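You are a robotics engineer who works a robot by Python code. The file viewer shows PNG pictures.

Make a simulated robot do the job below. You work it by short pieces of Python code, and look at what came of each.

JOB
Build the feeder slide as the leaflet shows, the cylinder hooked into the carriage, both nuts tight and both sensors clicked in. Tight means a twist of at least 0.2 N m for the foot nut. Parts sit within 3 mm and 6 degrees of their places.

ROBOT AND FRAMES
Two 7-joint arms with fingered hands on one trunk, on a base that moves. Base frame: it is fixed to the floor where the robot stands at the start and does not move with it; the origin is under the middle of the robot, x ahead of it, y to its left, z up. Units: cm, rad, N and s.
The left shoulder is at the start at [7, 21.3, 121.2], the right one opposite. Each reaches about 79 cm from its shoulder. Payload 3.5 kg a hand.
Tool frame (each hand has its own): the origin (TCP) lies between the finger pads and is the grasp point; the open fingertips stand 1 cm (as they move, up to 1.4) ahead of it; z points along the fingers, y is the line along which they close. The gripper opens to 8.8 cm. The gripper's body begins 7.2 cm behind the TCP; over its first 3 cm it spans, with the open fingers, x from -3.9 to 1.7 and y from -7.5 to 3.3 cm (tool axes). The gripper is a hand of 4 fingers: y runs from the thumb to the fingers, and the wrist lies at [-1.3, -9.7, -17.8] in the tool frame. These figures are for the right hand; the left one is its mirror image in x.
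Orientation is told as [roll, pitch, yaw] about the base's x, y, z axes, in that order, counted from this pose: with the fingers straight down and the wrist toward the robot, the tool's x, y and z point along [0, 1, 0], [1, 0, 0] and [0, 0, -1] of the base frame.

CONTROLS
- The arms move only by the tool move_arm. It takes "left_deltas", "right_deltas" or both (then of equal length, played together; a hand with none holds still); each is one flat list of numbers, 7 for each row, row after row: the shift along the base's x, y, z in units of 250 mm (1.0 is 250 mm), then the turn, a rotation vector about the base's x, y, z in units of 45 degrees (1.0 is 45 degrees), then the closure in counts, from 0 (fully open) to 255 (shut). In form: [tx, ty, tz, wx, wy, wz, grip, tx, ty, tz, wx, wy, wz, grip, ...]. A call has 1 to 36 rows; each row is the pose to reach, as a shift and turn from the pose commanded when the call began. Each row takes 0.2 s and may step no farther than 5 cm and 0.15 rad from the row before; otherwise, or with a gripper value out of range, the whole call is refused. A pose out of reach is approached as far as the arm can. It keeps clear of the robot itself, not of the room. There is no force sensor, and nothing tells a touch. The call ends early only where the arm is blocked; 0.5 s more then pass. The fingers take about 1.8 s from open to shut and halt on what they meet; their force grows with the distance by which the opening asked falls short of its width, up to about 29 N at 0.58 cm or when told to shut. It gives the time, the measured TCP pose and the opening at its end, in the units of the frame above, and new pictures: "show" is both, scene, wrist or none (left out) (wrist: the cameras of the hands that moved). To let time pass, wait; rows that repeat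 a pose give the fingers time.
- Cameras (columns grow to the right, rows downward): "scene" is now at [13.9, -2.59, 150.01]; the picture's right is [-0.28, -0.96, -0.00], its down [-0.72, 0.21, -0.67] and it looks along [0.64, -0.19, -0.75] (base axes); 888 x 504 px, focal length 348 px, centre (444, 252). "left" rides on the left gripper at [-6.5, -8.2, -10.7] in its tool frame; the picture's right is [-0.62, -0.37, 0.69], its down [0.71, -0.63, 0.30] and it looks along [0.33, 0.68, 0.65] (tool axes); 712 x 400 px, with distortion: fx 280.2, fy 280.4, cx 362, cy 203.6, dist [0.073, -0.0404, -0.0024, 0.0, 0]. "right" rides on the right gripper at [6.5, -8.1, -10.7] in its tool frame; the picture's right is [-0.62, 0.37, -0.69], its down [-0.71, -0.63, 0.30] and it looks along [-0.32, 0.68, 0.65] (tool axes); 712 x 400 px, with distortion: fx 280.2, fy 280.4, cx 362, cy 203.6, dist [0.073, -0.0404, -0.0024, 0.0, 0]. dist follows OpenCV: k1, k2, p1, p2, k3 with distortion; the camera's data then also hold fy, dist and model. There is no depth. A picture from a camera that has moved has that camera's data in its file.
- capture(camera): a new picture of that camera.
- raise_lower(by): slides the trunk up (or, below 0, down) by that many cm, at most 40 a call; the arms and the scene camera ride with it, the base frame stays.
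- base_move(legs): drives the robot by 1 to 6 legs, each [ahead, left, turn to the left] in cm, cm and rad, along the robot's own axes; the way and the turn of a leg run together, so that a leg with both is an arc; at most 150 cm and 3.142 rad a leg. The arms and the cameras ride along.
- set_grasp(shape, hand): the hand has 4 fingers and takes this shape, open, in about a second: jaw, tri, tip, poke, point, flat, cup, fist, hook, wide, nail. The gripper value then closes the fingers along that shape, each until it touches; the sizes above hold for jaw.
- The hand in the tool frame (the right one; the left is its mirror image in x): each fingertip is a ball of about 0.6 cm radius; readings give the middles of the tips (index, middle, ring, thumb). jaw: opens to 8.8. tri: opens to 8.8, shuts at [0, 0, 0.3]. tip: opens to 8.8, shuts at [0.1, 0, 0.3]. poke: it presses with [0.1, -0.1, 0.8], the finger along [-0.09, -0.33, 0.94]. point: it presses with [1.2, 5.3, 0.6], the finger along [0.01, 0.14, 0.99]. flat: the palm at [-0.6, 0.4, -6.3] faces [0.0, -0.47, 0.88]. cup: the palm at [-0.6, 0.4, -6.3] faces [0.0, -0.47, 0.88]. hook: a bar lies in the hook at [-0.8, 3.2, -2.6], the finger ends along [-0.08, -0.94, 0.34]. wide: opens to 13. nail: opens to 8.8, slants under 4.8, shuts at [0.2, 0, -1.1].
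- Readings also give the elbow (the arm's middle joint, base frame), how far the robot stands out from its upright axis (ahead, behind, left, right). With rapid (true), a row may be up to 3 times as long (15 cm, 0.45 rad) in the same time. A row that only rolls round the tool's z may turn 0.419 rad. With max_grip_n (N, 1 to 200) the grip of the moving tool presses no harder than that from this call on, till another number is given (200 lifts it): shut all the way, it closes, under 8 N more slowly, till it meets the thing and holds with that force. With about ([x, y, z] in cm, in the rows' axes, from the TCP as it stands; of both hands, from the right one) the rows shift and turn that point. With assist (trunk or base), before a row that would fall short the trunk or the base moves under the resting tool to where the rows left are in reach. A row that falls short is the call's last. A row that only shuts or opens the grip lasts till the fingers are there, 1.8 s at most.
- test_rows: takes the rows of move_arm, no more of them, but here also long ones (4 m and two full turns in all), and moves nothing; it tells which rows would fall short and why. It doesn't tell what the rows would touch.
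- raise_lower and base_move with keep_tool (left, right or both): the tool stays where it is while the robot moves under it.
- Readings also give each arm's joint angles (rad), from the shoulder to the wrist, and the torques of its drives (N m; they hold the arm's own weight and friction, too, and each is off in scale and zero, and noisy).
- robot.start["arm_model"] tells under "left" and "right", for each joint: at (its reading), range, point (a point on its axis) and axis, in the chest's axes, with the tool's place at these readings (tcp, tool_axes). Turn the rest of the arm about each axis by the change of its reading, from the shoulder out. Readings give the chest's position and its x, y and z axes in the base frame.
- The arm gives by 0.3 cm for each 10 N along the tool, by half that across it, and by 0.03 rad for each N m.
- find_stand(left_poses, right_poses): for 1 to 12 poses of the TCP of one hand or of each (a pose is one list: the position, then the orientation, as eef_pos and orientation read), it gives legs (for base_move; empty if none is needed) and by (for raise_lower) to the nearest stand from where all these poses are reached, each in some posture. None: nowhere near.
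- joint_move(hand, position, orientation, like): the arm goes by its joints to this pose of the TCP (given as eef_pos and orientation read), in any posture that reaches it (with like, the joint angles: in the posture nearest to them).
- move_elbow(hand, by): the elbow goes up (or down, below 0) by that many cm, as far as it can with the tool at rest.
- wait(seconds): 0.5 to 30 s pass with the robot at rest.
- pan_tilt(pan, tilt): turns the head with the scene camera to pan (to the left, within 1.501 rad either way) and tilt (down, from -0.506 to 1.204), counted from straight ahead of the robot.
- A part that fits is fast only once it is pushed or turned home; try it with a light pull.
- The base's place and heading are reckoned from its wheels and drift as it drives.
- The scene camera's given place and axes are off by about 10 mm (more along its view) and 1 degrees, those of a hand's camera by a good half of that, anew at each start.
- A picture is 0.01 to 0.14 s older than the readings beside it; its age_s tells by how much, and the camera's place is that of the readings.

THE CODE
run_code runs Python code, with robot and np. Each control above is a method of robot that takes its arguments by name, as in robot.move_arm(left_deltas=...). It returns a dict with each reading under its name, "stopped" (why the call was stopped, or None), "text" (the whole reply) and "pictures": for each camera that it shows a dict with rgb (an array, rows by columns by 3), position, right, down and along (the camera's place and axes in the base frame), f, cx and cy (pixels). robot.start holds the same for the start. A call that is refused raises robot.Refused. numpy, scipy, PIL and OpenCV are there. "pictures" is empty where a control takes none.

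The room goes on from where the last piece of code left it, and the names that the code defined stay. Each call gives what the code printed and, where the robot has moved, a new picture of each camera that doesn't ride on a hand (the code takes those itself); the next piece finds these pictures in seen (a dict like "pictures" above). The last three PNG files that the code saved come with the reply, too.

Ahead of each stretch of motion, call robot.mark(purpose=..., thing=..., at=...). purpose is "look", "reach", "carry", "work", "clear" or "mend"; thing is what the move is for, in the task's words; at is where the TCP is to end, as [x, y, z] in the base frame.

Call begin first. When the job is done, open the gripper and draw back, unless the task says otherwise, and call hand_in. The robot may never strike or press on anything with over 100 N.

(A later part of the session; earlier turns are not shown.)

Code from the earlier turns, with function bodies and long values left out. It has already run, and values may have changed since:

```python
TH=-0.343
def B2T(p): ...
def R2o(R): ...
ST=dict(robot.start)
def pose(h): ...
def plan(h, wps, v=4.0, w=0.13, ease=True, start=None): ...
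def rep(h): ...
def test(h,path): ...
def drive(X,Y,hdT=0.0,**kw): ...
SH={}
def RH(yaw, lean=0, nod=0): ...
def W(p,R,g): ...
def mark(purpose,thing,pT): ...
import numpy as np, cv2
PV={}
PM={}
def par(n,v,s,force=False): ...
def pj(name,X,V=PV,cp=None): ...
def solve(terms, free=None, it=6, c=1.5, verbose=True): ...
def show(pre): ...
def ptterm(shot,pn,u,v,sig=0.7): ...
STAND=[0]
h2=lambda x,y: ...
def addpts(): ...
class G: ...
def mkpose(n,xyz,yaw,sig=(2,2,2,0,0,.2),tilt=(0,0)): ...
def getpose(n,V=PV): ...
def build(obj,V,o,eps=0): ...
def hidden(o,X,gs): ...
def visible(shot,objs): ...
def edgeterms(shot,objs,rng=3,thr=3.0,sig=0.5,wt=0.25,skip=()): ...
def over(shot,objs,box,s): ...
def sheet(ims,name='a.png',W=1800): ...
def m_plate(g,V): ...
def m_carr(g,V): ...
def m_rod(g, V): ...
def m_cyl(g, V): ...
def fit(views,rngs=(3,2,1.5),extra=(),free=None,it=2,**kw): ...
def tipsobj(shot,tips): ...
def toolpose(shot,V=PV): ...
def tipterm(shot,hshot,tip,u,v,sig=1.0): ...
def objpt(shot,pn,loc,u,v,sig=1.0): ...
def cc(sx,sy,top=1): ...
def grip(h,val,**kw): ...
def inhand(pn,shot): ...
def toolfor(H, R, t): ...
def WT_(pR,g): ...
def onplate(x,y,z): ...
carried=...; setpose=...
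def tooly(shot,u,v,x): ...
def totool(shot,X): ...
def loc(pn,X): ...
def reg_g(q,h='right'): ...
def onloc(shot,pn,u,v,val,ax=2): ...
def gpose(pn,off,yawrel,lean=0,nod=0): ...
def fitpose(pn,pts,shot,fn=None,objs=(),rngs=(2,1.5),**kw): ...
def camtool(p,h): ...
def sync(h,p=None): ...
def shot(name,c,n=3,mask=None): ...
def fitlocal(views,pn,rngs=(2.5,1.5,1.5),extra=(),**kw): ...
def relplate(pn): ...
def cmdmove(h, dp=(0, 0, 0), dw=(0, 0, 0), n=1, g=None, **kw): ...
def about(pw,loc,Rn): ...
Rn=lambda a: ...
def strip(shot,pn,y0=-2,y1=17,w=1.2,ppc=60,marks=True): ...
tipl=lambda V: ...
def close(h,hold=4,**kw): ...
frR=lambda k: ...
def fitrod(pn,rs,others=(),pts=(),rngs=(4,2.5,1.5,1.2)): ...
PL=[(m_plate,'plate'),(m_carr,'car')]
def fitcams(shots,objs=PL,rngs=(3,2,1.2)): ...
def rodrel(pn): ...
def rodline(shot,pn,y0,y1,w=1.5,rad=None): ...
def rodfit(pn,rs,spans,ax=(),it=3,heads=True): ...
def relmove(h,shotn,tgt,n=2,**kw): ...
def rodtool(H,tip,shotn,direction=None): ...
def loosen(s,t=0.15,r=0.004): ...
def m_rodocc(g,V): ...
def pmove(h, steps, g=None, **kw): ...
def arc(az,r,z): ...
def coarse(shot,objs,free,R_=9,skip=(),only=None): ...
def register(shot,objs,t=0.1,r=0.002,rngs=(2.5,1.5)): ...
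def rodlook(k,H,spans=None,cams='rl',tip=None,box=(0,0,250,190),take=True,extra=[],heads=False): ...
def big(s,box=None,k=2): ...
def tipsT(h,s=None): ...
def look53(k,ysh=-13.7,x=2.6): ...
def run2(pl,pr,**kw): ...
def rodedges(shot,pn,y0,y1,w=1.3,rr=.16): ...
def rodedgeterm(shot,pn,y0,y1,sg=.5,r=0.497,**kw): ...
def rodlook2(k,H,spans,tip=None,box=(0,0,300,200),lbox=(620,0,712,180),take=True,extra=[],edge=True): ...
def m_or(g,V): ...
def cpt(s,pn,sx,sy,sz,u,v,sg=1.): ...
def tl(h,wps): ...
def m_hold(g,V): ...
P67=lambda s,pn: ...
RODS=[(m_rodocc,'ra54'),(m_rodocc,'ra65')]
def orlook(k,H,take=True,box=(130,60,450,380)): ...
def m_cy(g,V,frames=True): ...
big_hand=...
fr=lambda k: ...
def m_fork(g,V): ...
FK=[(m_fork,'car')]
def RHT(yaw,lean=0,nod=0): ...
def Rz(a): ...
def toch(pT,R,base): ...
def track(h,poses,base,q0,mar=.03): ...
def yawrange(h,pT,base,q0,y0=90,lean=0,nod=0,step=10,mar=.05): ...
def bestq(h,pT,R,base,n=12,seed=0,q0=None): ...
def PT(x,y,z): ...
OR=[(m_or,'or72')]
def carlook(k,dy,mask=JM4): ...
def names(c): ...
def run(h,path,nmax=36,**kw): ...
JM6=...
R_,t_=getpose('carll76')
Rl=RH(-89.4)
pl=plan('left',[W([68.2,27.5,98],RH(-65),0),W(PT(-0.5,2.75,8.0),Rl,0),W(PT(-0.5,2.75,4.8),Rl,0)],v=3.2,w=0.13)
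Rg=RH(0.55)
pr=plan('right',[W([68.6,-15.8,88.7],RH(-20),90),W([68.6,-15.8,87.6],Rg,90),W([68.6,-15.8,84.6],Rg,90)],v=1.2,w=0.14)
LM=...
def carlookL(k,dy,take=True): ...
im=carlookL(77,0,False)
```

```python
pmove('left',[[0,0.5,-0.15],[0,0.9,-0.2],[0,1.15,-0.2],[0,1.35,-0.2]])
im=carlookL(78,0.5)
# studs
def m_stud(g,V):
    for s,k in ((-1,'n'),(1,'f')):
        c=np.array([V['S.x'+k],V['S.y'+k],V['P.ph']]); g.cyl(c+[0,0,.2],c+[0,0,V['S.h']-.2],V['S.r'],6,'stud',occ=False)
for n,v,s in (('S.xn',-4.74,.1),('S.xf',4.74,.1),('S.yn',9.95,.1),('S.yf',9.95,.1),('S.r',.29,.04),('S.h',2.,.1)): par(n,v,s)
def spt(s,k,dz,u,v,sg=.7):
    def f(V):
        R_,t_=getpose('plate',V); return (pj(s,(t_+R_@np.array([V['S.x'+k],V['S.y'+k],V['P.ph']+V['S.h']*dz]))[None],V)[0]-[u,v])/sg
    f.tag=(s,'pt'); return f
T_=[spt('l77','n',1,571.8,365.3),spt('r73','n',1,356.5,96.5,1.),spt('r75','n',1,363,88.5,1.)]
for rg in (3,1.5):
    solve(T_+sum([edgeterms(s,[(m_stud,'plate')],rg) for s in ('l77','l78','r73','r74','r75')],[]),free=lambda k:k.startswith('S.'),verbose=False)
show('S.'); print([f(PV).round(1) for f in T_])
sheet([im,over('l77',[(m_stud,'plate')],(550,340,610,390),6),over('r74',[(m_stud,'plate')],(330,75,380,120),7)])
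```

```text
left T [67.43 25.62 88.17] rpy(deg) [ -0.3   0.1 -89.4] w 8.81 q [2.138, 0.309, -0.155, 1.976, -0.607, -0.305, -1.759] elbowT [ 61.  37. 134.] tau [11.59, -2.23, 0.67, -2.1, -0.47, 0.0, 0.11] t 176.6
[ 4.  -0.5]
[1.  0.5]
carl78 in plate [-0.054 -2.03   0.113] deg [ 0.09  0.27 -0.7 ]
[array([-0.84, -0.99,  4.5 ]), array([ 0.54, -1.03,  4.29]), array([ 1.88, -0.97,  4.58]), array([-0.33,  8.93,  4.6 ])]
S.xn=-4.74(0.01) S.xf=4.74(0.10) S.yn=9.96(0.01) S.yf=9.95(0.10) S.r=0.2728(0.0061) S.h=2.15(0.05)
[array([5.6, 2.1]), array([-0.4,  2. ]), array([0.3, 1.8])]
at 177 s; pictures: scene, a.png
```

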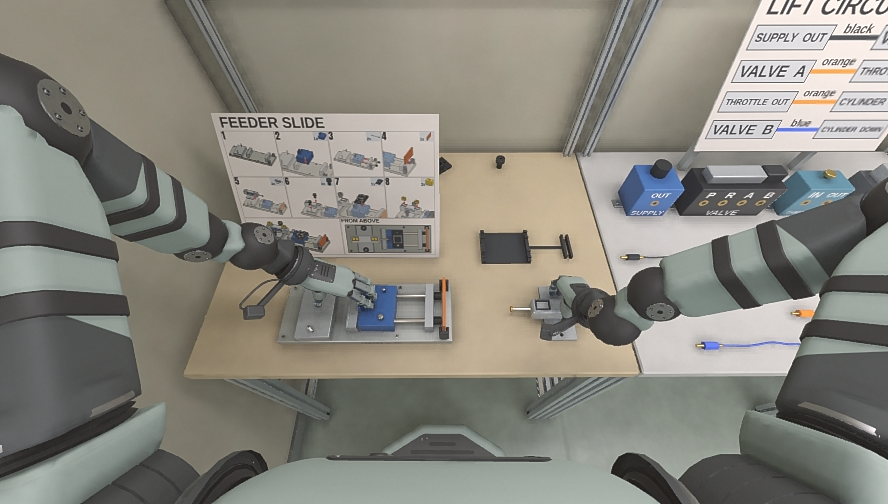

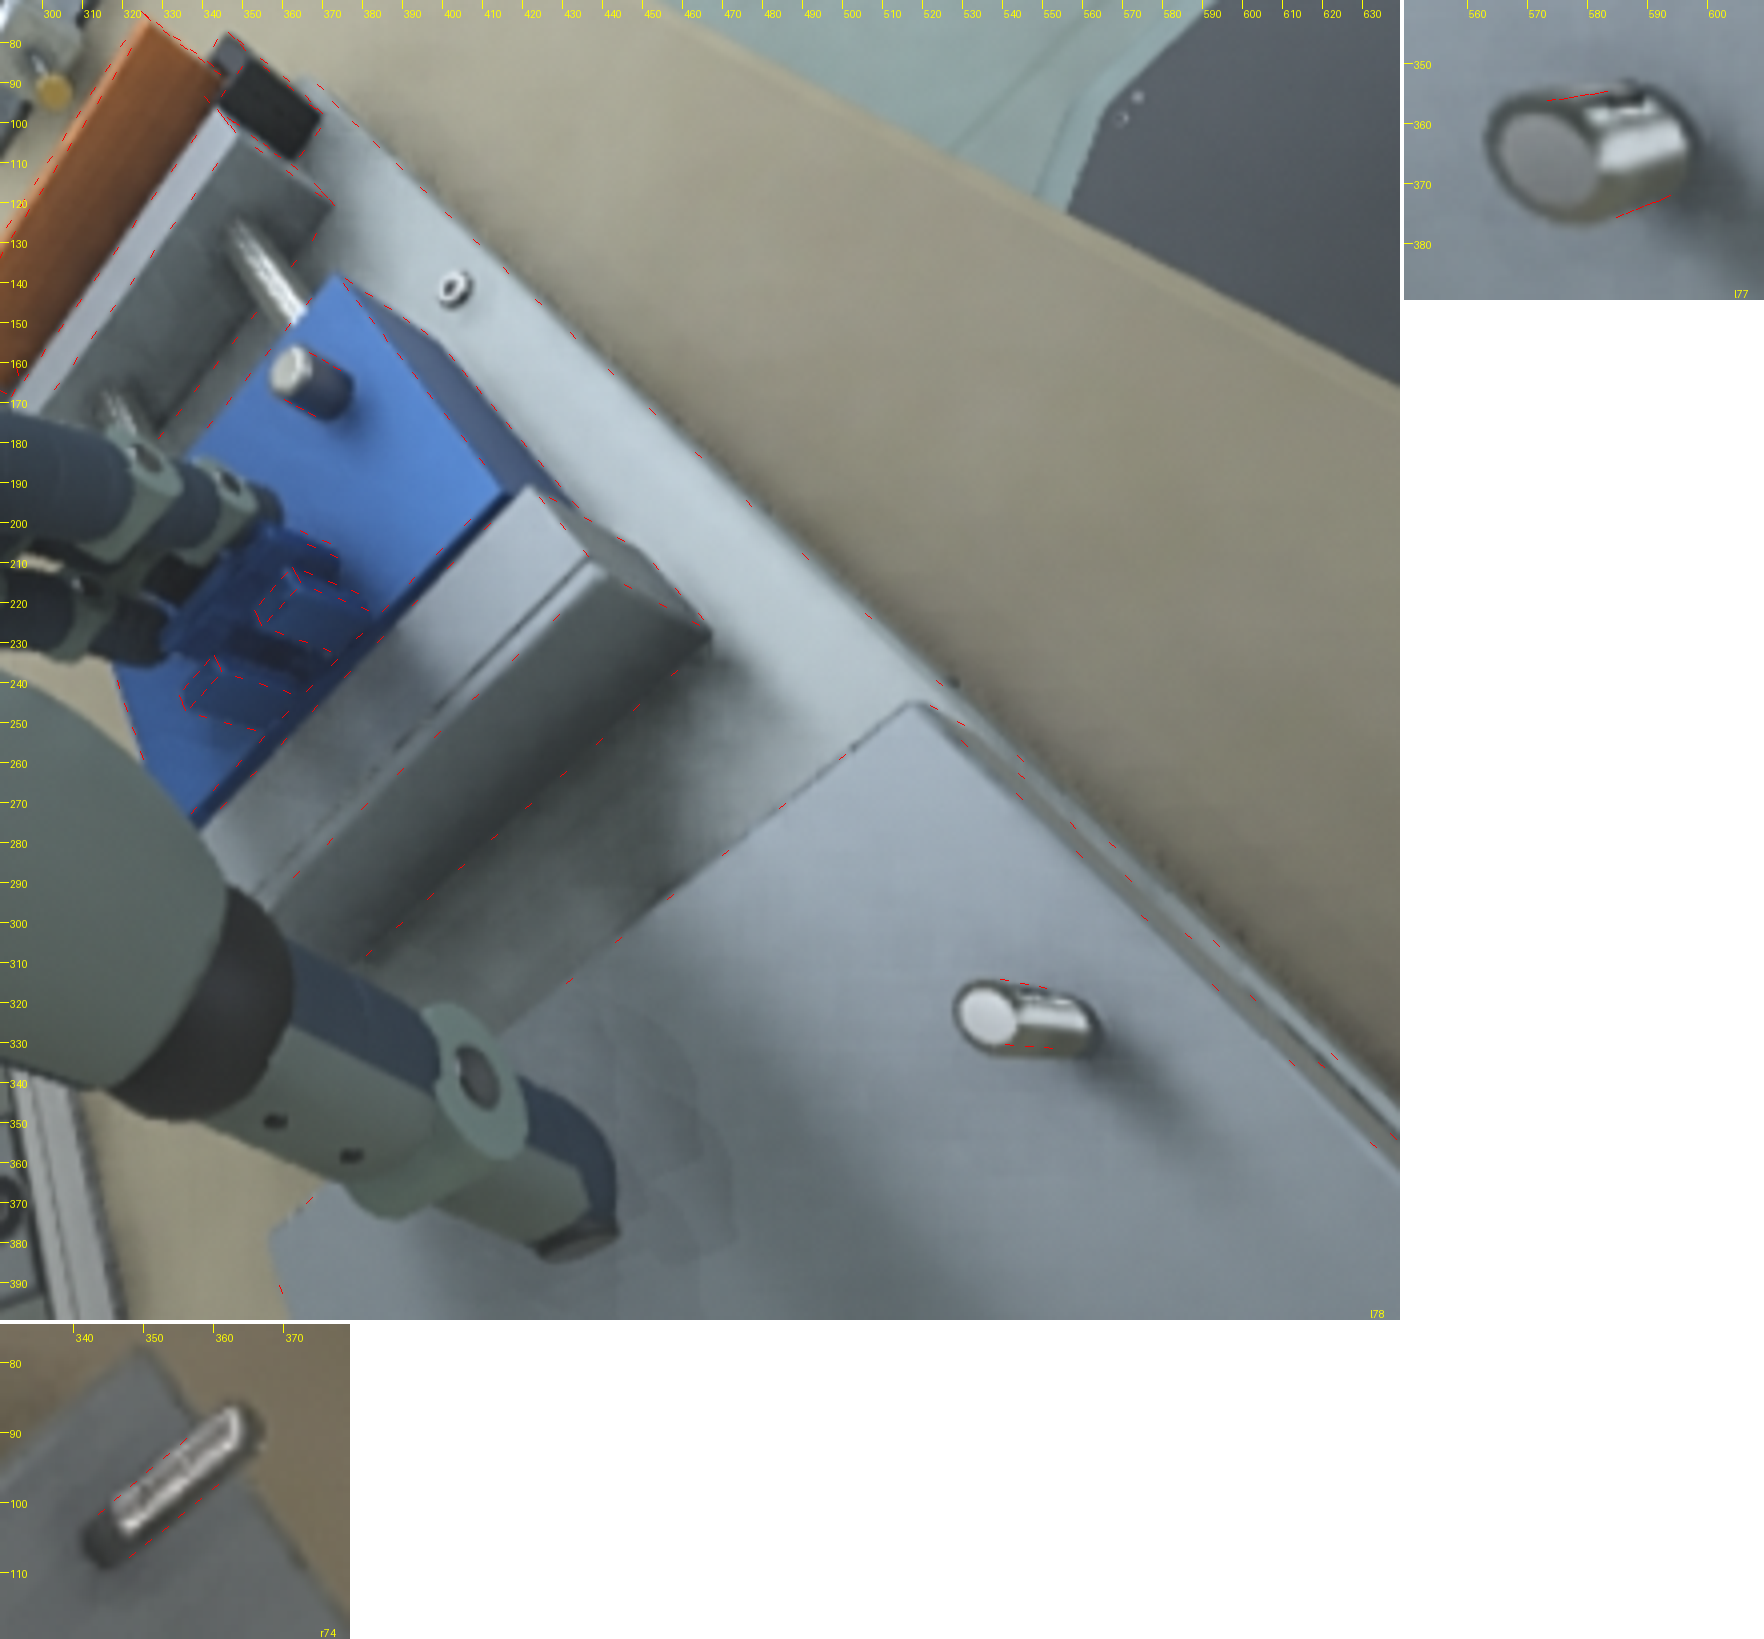

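```python
R_,t_=getpose('carl78'); setpose('car',R_,t_,(.05,.05,.05,0,0,.003)); PV['P.sy']=PM['P.sy']=9.96
register('r77',[(m_cy,'cy0')],t=.15); Hc=inhand('cy0','r77'); print(Hc[0].round(3),Hc[1].round(2))
pL,RL=pose('left'); pLT=B2T(pL)
pl=plan('left',[W(pLT+[0,-0.4,1.0],RL,0),W(pLT+[0.3,-0.4,3.5],RL,0),W([72.3,27.2,101],RH(-29),0)],v=2.5,w=0.14)
pR,RR=pose('right')
pr=[(pR,RR,255)]*len(pl)
print(len(pl),[ (B2T(a).round(1).tolist(),round(np.degrees(R2o(b)[2]-TH))) for a,b,c in pl]); test('left',pl)
mark('reach','cylinder',B2T(pR))
run2(pl,pr); print(ST['right_fingertips'])
mark('carry','cylinder onto the studs',PT(0,9.4,4.6))
pmove('right',[[0,0,0.3],[0,0,1.0],[0,0,2.0]]); print(ST['right_fingertips'])
shot('r79','right',mask=JM6); shot('s79','scene',mask=[])
carried('cy79',Hc,'r79',sig=(.3,.3,.3,.1,.1,.1))
sheet([over('r79',[(m_cy,'cy79')],(100,50,600,400),3)])
```

```text
r77 shift [-0.5 -3. ] [-0.04 -0.07 -0.04] [-0.0008 -0.0003  0.0008]
[[-0.004 -1.    -0.001]
 [-1.     0.004 -0.005]
 [ 0.005  0.001 -1.   ]] [-0.41 -0.03  2.47]
11 [([67.4, 25.2, 89.4], -89), ([67.7, 25.2, 91.7], -89), ([68.1, 25.3, 93.3], -82), ([68.5, 25.5, 95.0], -74), ([68.9, 25.7, 96.5], -67), ([69.5, 25.9, 97.8], -60), ([70.1, 26.1, 99.0], -52), ([70.7, 26.4, 100.0], -45), ([71.4, 26.8, 100.6], -37), ([72.0, 27.1, 100.9], -32), ([72.3, 27.2, 101.0], -29)]
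every row is in reach
left fingertips at the last pose, as now bent (base frame): [[80.3, -3.0, 100.8], [81.4, -2.1, 100.7], [82.4, -1.2, 101.0], [74.1, 4.8, 100.9]]
left T [ 72.43  26.96 101.  ] rpy(deg) [  0.3  -0.2 -29. ] w 8.8 q [2.66, 0.204, -0.171, 2.307, -0.34, 0.159, -0.749] elbowT [ 52.  35. 145.] tau [8.27, -1.57, 1.25, -3.43, -0.61, 0.33, 0.02] t 179.8
right T [ 68.55 -15.96  84.61] rpy(deg) [-0.   0.3  0.5] w 2.09 q [1.976, 0.71, 0.333, 2.283, 0.264, 0.873, -0.56] elbowT [ 58. -33. 127.] tau [9.52, -2.21, 2.76, 1.85, -0.34, 0.13, 0.14] t 179.8
[[0.64, 1.77, 0.29], [-0.93, 1.82, 0.28], [-2.33, 1.72, -0.03], [0.16, -2.1, 0.25]]
right T [ 68.46 -15.85  86.67] rpy(deg) [0.  0.3 0.4] w 2.08 q [2.059, 0.709, 0.33, 2.33, 0.339, 0.843, -0.492] elbowT [ 57. -33. 129.] tau [11.38, -2.02, 2.81, 1.34, -0.5, 0.82, 0.05] t 180.9
[[0.64, 1.77, 0.29], [-0.93, 1.82, 0.28], [-2.33, 1.72, -0.03], [0.16, -2.13, 0.29]]
at 181 s; pictures: scene, a.png
```

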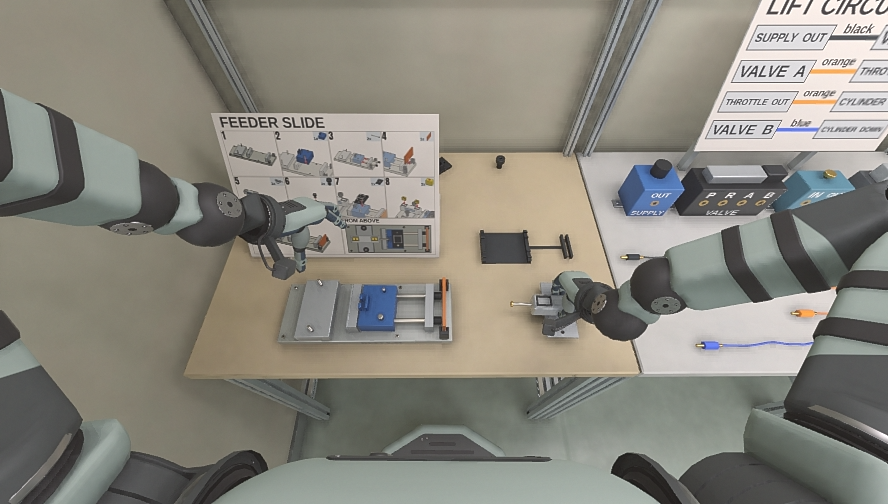

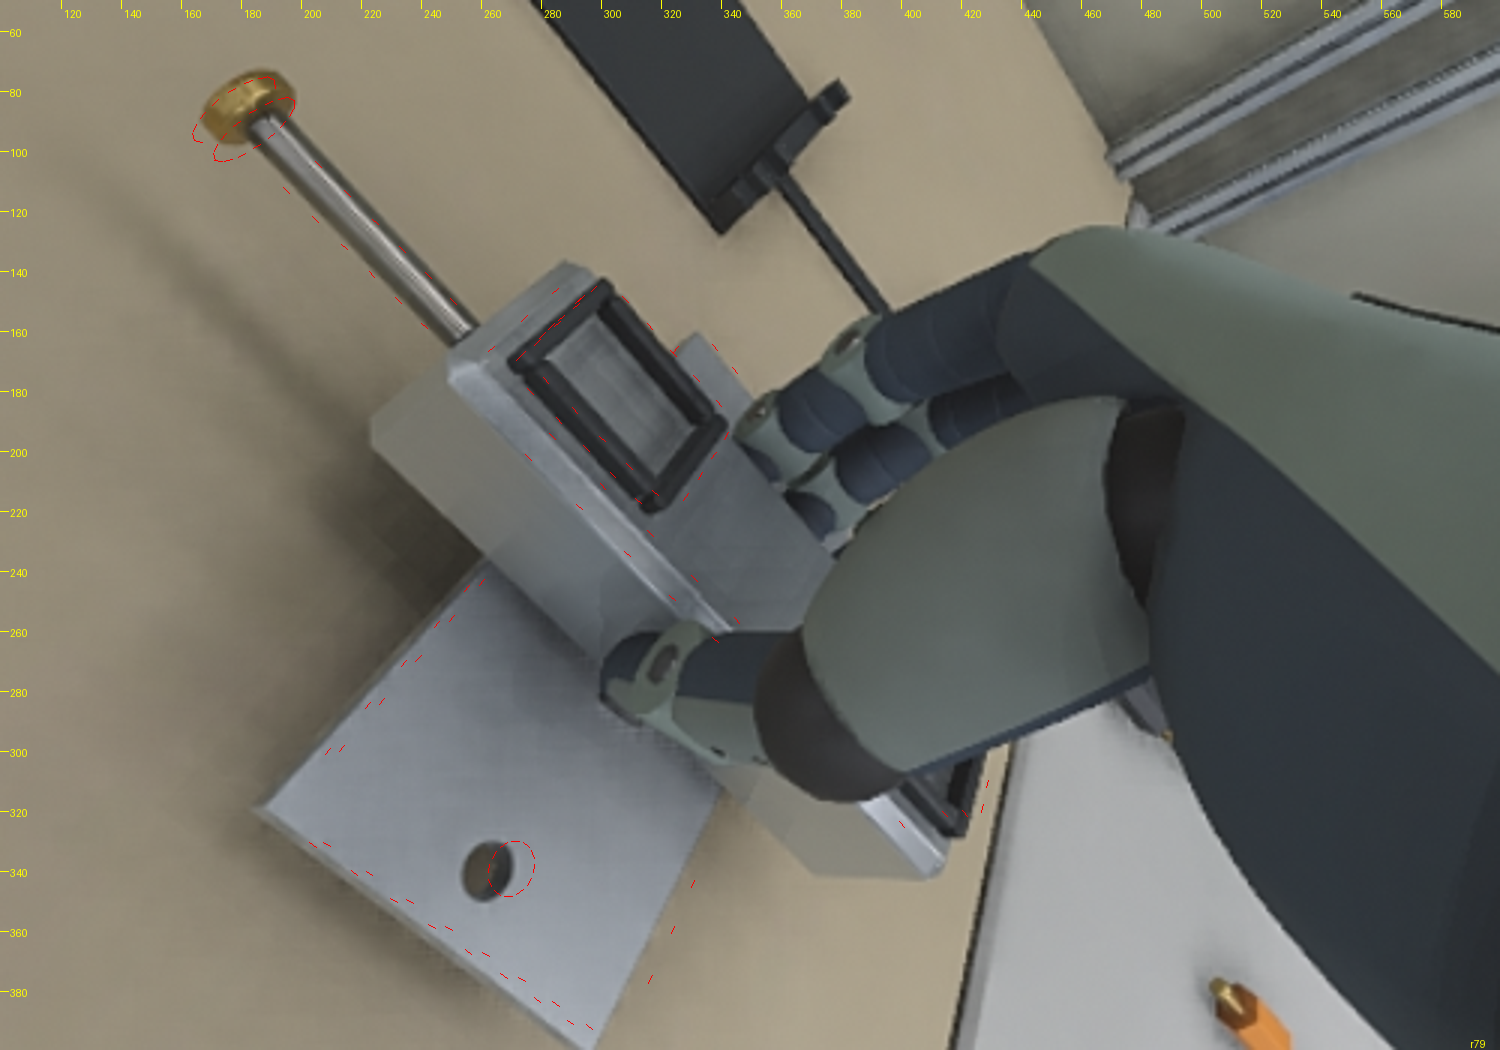

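```python
CM=[[(343,195),(350,178),(385,150),(445,122),(712,185),(712,400),(590,400),(485,282),(400,310),(385,320),(355,310),(310,295),(297,280),(302,262),(330,254),(365,255),(378,235),(360,220)]]
SH['r79']['mask']=CM
def cyfit(pn,views,rngs=(3,2,1.5),pts=(),extra=[]):
    fr=lambda k:k.startswith(pn+'.')
    X=[objpt(s,pn,l,u,v) for s,l,u,v in pts]
    if X: solve(X,free=fr,c=100,verbose=False)
    for rg in rngs: solve(sum([edgeterms(s,[(m_cy,pn)]+extra,rg if s[0]=='r' else min(rg,2),skip=('pist',))[:1] for s in views],[]),free=fr,it=2,verbose=False,c=4)
cyfit('cy79',['r79'],pts=[('r79',[4.74,0,.52],262,340),('r79',[0,-9.55,2.14],182.5,85),('r79',[5.75,-2.99,.52],187,319),('r79',[0,-3.79,4.17],305,181)])
Hc=inhand('cy79','r79'); print(Hc[0].round(3),Hc[1].round(2)); show('cy79.')
sheet([over('r79',[(m_cy,'cy79')],(100,50,600,400),3)])
p0=B2T(pose('right')[0])
path=plan('right',[W(p0+[0,0,2.5],RH(2),255),W([68.0,-14.5,95],RH(40),255)],v=2.2,w=0.11)
print(len(path)); test('right',path)
# check the place from the new stand with my own IK
base=(28.4,16,.25,0); q=ST['right_joint angles']
poses=[(p0+[0,0,8],RHT(y)) for y in (0,20,40)]
qs=track('right',poses,(28.4,7.4,0,0),q); q=qs[-1][0]
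poses=[(np.array([72,5,95])+(np.array([67.9,30.9,93])-[72,5,95])*a,RHT(54+126.6*a)) for a in np.linspace(0,1,15)]+[([67.9,30.9,z],RHT(180.6)) for z in (91,88)]
for q_,e in track('right',poses,base,q)[-5:]: print(q_.round(2),round(e,3))
```

```text
[[ 0.043 -0.998  0.056]
 [-0.99  -0.049 -0.129]
 [ 0.131 -0.05  -0.99 ]] [-0.43 -0.12  2.  ]
cy79.x=68.32(0.01) cy79.y=-16.28(0.01) cy79.z=84.67(0.03) cy79.rx=0.0492(0.0035) cy79.ry=0.1263(0.0050) cy79.a=-3.1811(0.0021)
9
every row is in reach
right fingertips at the last pose, as now bent (base frame): [[60.6, -35.3, 94.6], [61.2, -36.8, 94.6], [61.6, -38.1, 94.9], [57.2, -37.2, 94.6]]
[ 1.97 -0.02  0.61  1.42  0.07 -1.03 -2.24] 0.001
[ 1.94 -0.13  0.59  1.3   0.05 -1.15 -2.31] 0.001
[ 1.91 -0.24  0.56  1.17  0.02 -1.27 -2.39] 0.002
[ 1.86 -0.26  0.53  1.14  0.02 -1.25 -2.4 ] 0.0
[ 1.78 -0.28  0.49  1.08  0.02 -1.23 -2.42] 0.001
at 181 s; pictures: scene, a.png
```

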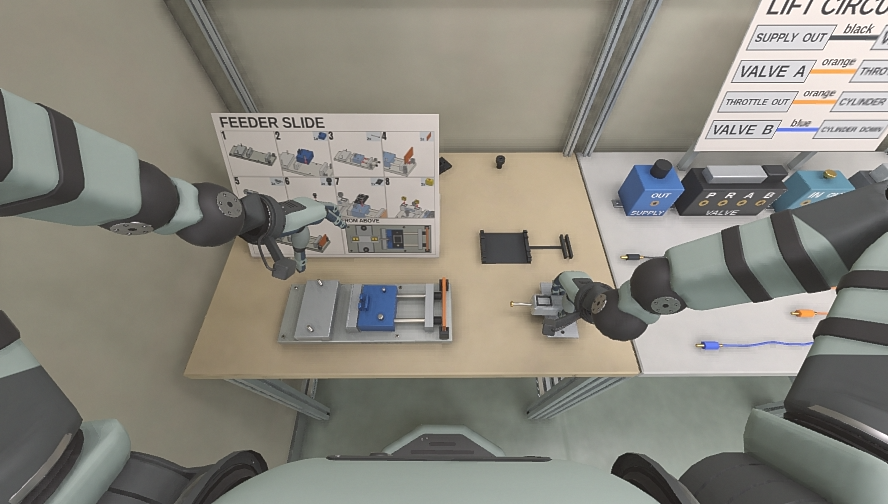

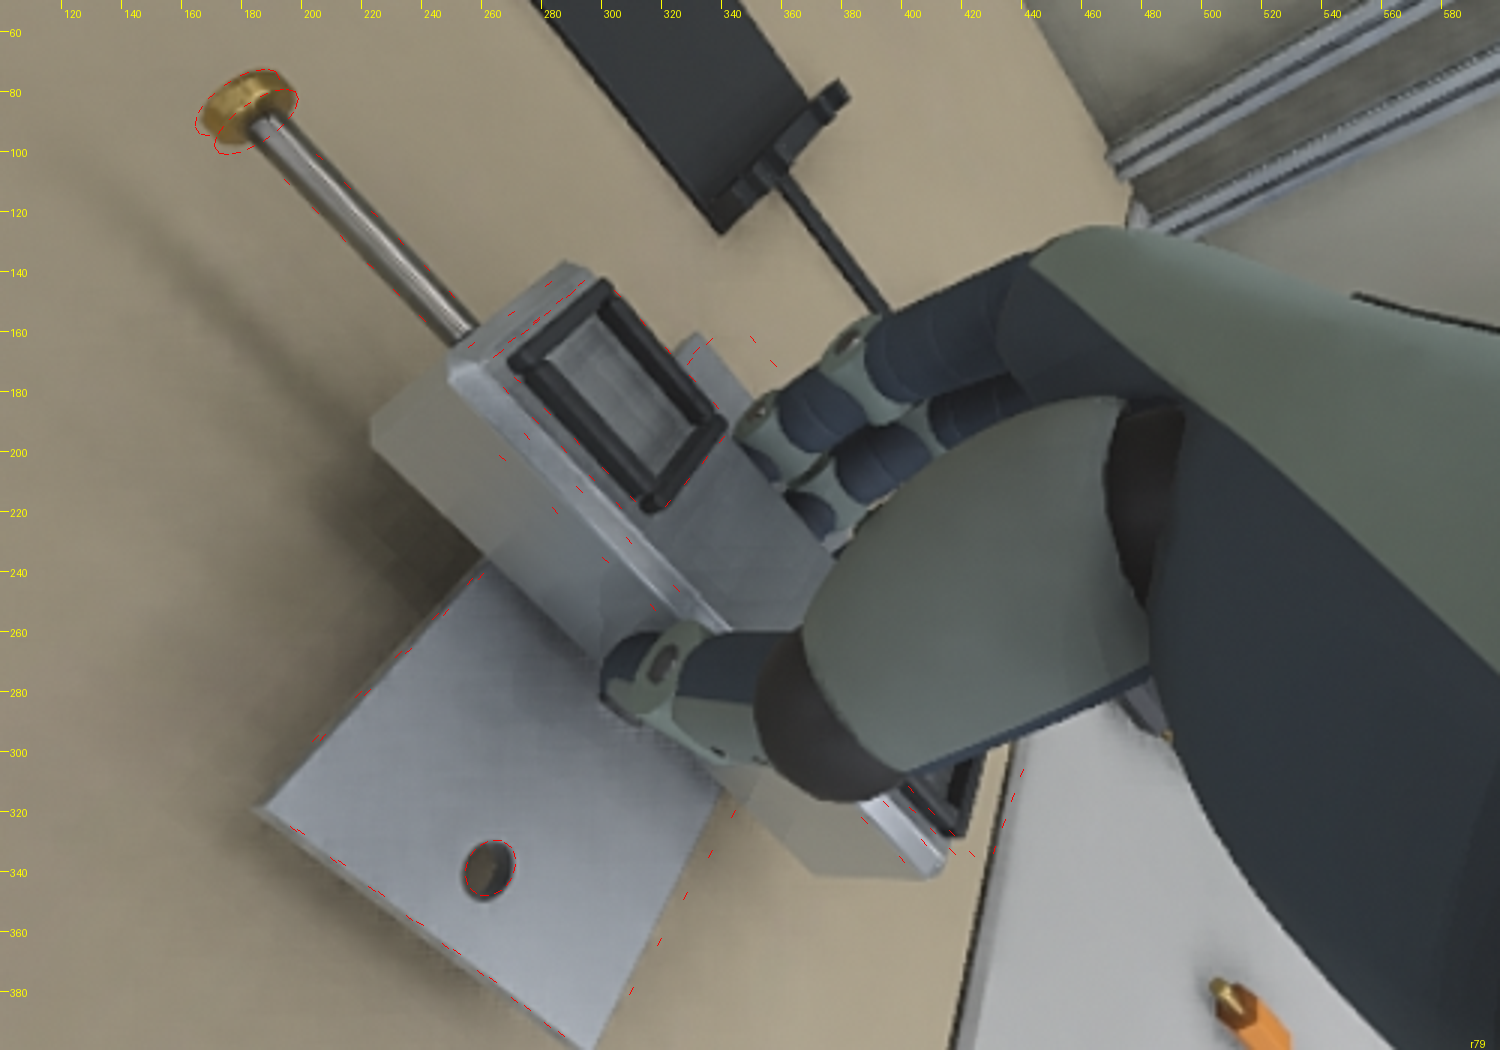

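```python
Hc=inhand('cy0','r77'); carried('cy79',Hc,'r79',sig=(.3,.3,.3,.05,.05,.1))
P79=[('r79',[4.74,0,.52],262,340),('r79',[0,-9.55,2.14],182.5,85),('r79',[5.75,-2.99,.52],187.5,318.5),('r79',[5.75,2.99,.52],297,397),('r79',[-5.75,-2.99,.52],331.5,160.5),('r79',[1.03,5.22,4.17],420,326),('r79',[-1.03,-5.22,4.17],301.5,143.5)]
X=[objpt(s,'cy79',l,u,v) for s,l,u,v in P79]; solve(X,free=lambda k:k.startswith('cy79.'),c=100); print([f(PV).round(1) for f in X])
for rg in (2,1.5): solve(X+edgeterms('r79',[(m_cy,'cy79')],rg,skip=('pist',)),free=lambda k:k.startswith('cy79.'),it=2,c=4)
Hc=inhand('cy79','r79'); print(Hc[0].round(3),Hc[1].round(2)); show('cy79.'); print([f(PV).round(1) for f in X])
register('s79',PL+RODS,t=.1)
sheet([over('r79',[(m_cy,'cy79')],(150,50,450,400),3.5),over('s79',[(m_cy,'cy79')],(500,275,600,350),7)])
```

```text
n 14 median|r| 1.32 rms 1.33
[array([ 1.4, -2.2]), array([-0.1,  1. ]), array([ 0.6, -0.1]), array([0.2, 1.9]), array([-1.3, -1.7]), array([-1.4,  2.2]), array([-0.2, -1.4])]
n 128 median|r| 0.9 rms 1.6
n 124 median|r| 0.74 rms 1.34
[[ 0.021 -1.    -0.02 ]
 [-1.    -0.02  -0.005]
 [ 0.005  0.02  -1.   ]] [-0.27 -0.12  2.6 ]
cy79.x=68.32(0.01) cy79.y=-16.13(0.01) cy79.z=84.07(0.02) cy79.rx=-0.0212(0.0029) cy79.ry=-0.0004(0.0042) cy79.a=-3.1555(0.0020)
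[array([ 1.3, -2. ]), array([-0.2,  0.7]), array([ 0.1, -0.3]), array([0.4, 2.8]), array([-0.7, -1.6]), array([-0.2,  2.6]), array([-0.4, -2.1])]
s79 shift [ 0.  -0.5] [-0.03 -0.    0.02] [-0.0003  0.0006  0.0007]
at 181 s; pictures: a.png
```

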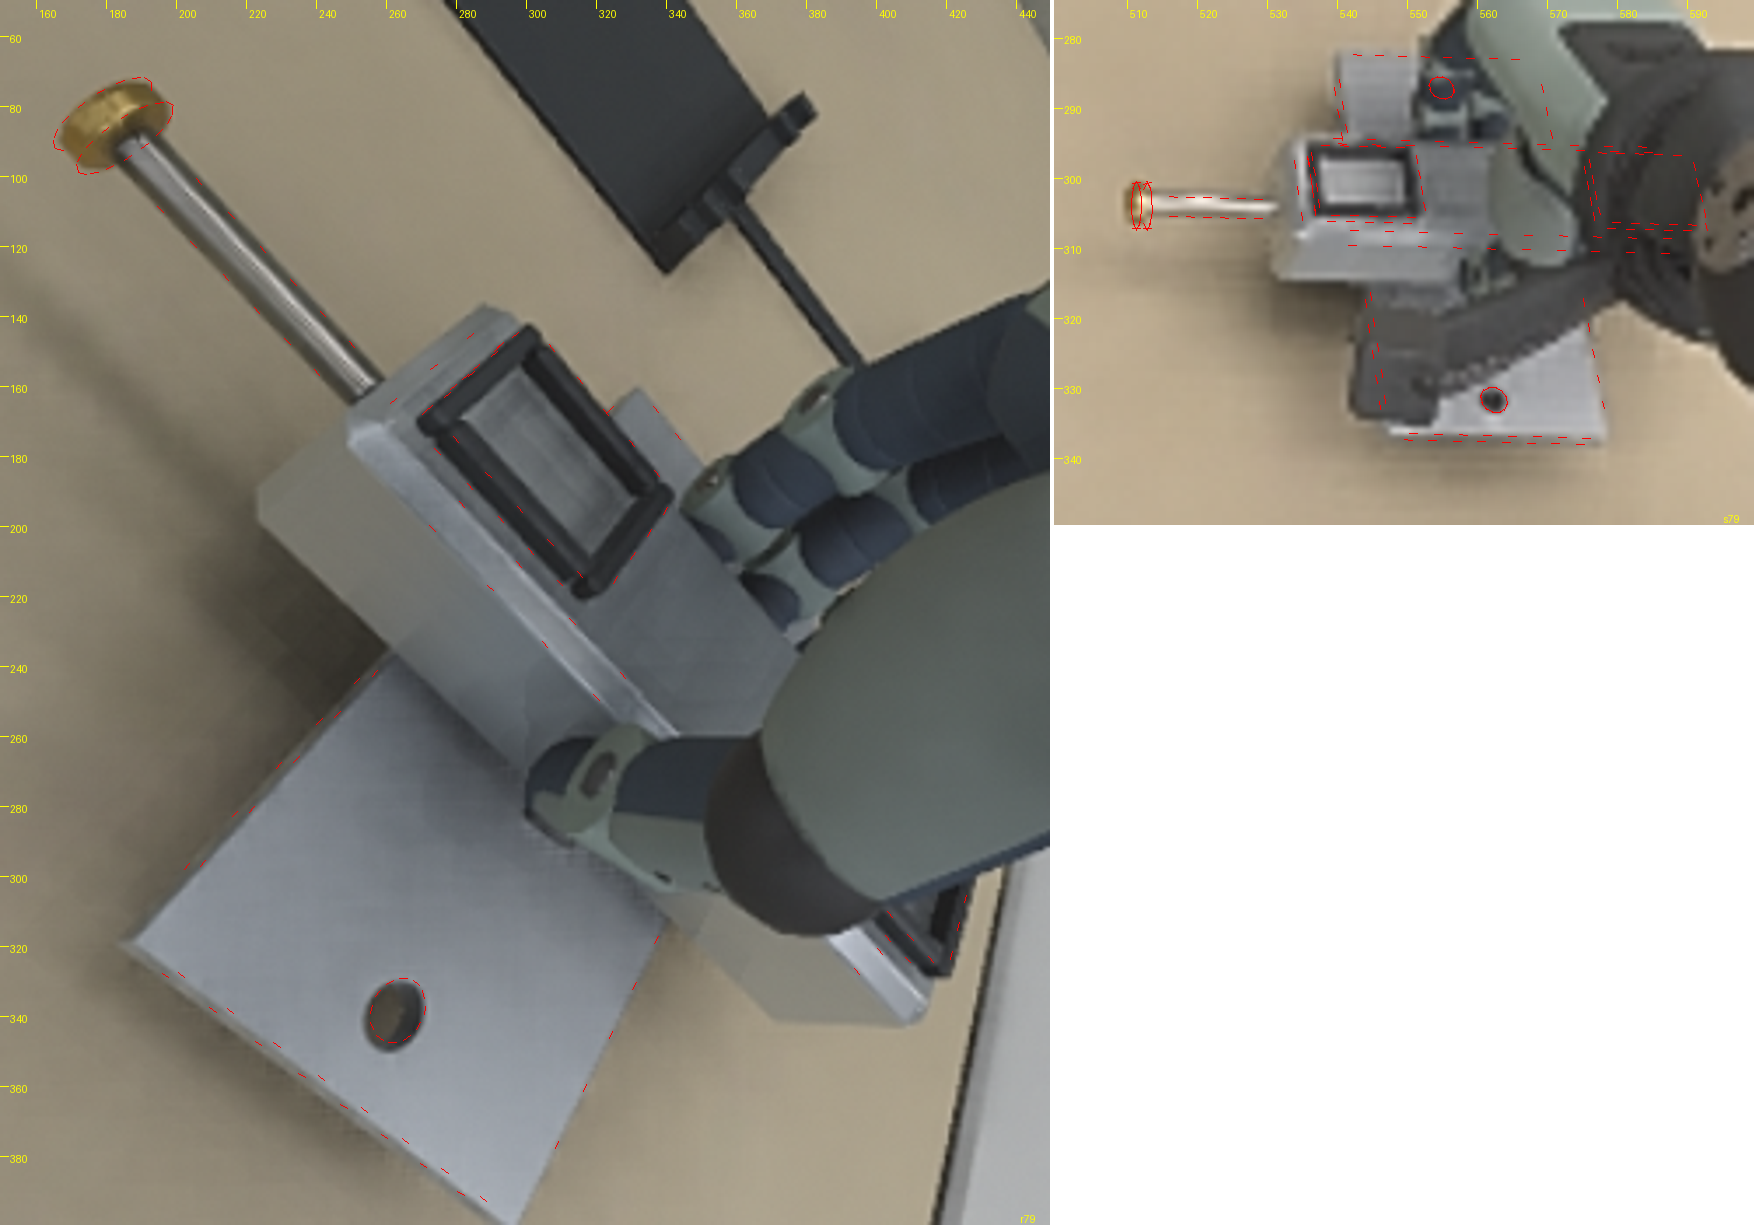

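```python
par('Z.hx',4.76,.1); 
def m_cy(g,V,frames=True):
    Z=lambda k:V['Z.'+k]; hx=Z('hx'); c=Z('c'); bw,bl,bh,bz=Z('bw'),Z('bl'),Z('bh'),Z('ft')
    g.box((-Z('fw'),Z('fw')),(-Z('fl'),Z('fl')),(0,Z('ft')),n=(14,8,0),lab='foot')
    g.box((-bw+.03,bw-.03),(-bl+.1,bl-.1),(bz+.02,bh-.15),edges=False)
    for s in (-1,1):
        g.circ([s*hx,0,Z('ft')],2,Z('hr'),16,'hole')
        g.seg([s*bw,-bl+c,bh-c],[s*bw,bl-c,bh-c],10,'body'); g.seg([s*(bw-c),-bl+c,bh],[s*(bw-c),bl-c,bh],10,'body'); g.seg([s*bw,-bl+c,bz],[s*bw,bl-c,bz],10,'body')
        g.seg([-bw+c,s*bl,bh-c],[bw-c,s*bl,bh-c],3,'body')
        if frames: g.box((-Z('sw'),Z('sw')),(s*Z('sy')-Z('sl'),s*Z('sy')+Z('sl')),(bh,bh+Z('sh')),n=(4,5,0),lab='frame')
    g.cyl([0,-bl-.4,Z('dz')],[0,-Z('dy')+Z('dt')+.3,Z('dz')],Z('pr'),6,'pist')
    g.circ([0,-Z('dy')+.06,Z('dz')],1,Z('dr'),16,'disc'); g.circ([0,-Z('dy')+Z('dt')-.06,Z('dz')],1,Z('dr'),16,'disc'); g.cyl([0,-Z('dy')+.07,Z('dz')],[0,-Z('dy')+Z('dt')-.07,Z('dz')],Z('dr')-.03,0,'disc')
PV['Z.dr']=.57
VW={'r66':'cy0','r67':'cy0','r76':'cy0','r77':'cy0','r45':'cy0','r63':'cy0','r57':'cy0','s67':'cy0','r79':'cy79'}
for s in ('r45','r57','r63'): SH[s]['mask']=big_hand
for s in ('r66','r67'): loosen(s,.12,.002)
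fr=lambda k:k.startswith(('cy0.','cy79.','Z.','r66.','r67.','r76.','r77.','r45.','r63.','r57.')) and k not in('Z.pr','Z.bz','Z.st')
for rg in (2.5,2,1.5,1.2):
    T_=[]
    for s,pn in VW.items(): T_+=edgeterms(s,[(m_cy,pn)],rg if s[0]=='r' else min(rg,1.2),skip=('pist',))
    solve(T_,free=fr,it=2,verbose=rg==1.2,c=3)
show('Z.'); Hc=inhand('cy79','r79'); print(Hc[0].round(3),Hc[1].round(2))
sheet([over('r79',[(m_cy,'cy79')],(150,50,450,400),3.2),over('r76',[(m_cy,'cy0')],(80,160,390,400),2.6),over('r67',[(m_cy,'cy0')],(0,0,260,175),3.2)])
```

```text
n 983 median|r| 0.44 rms 0.73
Z.fw=5.77(0.01) Z.fl=2.97(0.01) Z.ft=0.55(0.02) Z.hr=0.37(0.01) Z.bw=1.58(0.01) Z.bl=5.42(0.02) Z.bz=0.45(0.30) Z.bh=3.82(0.02) Z.c=0.29(0.01) Z.dy=9.79(0.02) Z.dt=0.42(0.01) Z.dr=0.58(0.01) Z.dz=2.16(0.03) Z.pr=0.27(0.01) Z.sy=3.80(0.01) Z.sl=1.43(0.01) Z.sw=1.03(0.01) Z.sh=0.37(0.01) Z.st=0.30(0.00) Z.hx=4.79(0.01)
[[ 0.03  -0.999 -0.009]
 [-1.    -0.03  -0.007]
 [ 0.007  0.01  -1.   ]] [-0.3  -0.16  2.58]
at 181 s; pictures: a.png
```

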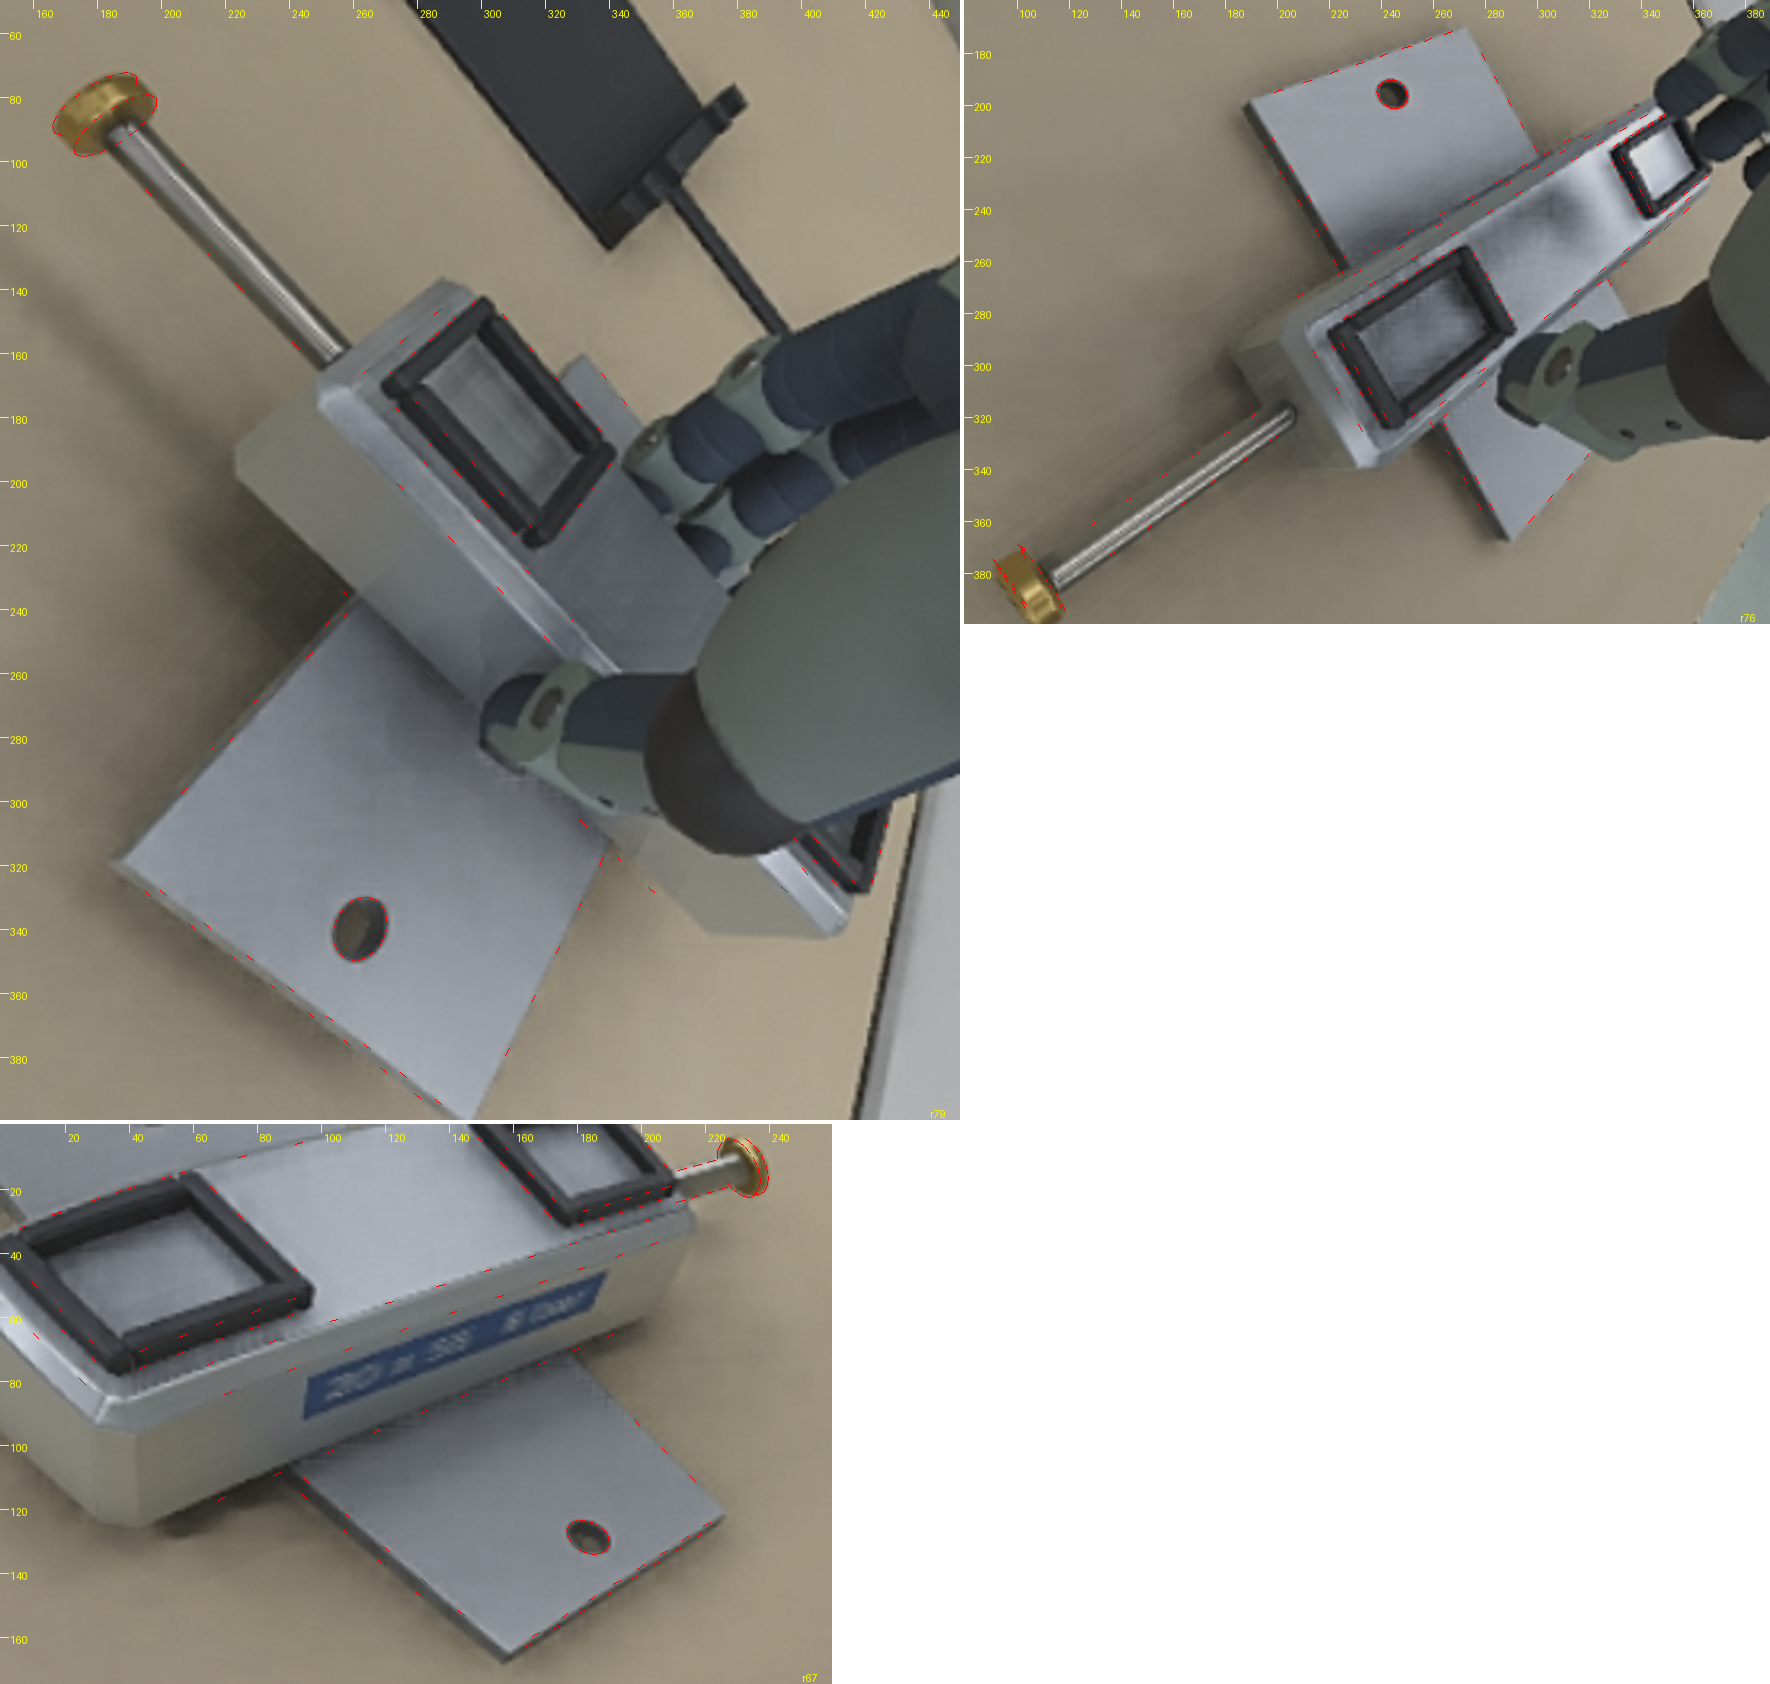

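```python
run('right',path,nmax=12)
r=drive(28.4,16,0.25)
STAND[0]=1
for a,s in (('x',1.),('y',1.),('z',.2),('a',.02)): par('st1.'+a,0.,s)
sync('left'); sync('right'); rep('left'); rep('right'); print(ST['right_fingertips'])
shot('s80','scene',mask=[]); shot('r80','right',mask=CM); shot('l80','left',mask=LM)
sheet([over('s80',PL+OR,(200,100,700,450),2),over('l80',PL+OR,(350,0,712,400),2),over('r80',PL+OR,(0,0,712,400),1.5)])
```

```text
right T [ 68.07 -14.51  94.95] rpy(deg) [ 0.2 -0.1 40. ] w 2.07 q [2.512, 0.965, 0.182, 2.349, 0.239, 0.192, -1.302] elbowT [ 48. -39. 133.] tau [9.47, -5.05, 4.05, -0.85, -0.88, 0.16, 0.12] t 183.1
leg [1.07144232 8.536383  ] 0.25299999999999995
None [28.23581489 15.63694847  0.        ] [31.85, 5.23, -0.095] [50.6, 26.5, 33.4, 53.1]
left T [ 65.97  46.03 100.92] rpy(deg) [  0.2  -0.  -14.5] w 8.8 q [2.66, 0.202, -0.169, 2.306, -0.34, 0.159, -0.745] elbowT [ 44.  48. 146.] tau [9.27, -2.47, 1.26, -3.55, -0.55, 0.34, 0.12] t 185.0
right T [72.39  4.88 94.93] rpy(deg) [ 0.1 -0.2 54.6] w 2.01 q [2.512, 0.965, 0.182, 2.351, 0.241, 0.194, -1.3] elbowT [ 59. -23. 133.] tau [9.02, -4.41, 3.84, -0.74, -1.02, 0.18, 0.07] t 185.0
[[0.64, 1.77, 0.29], [-0.93, 1.82, 0.28], [-2.33, 1.72, -0.03], [0.16, -2.13, 0.29]]
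at 185 s; pictures: scene, a.png
```

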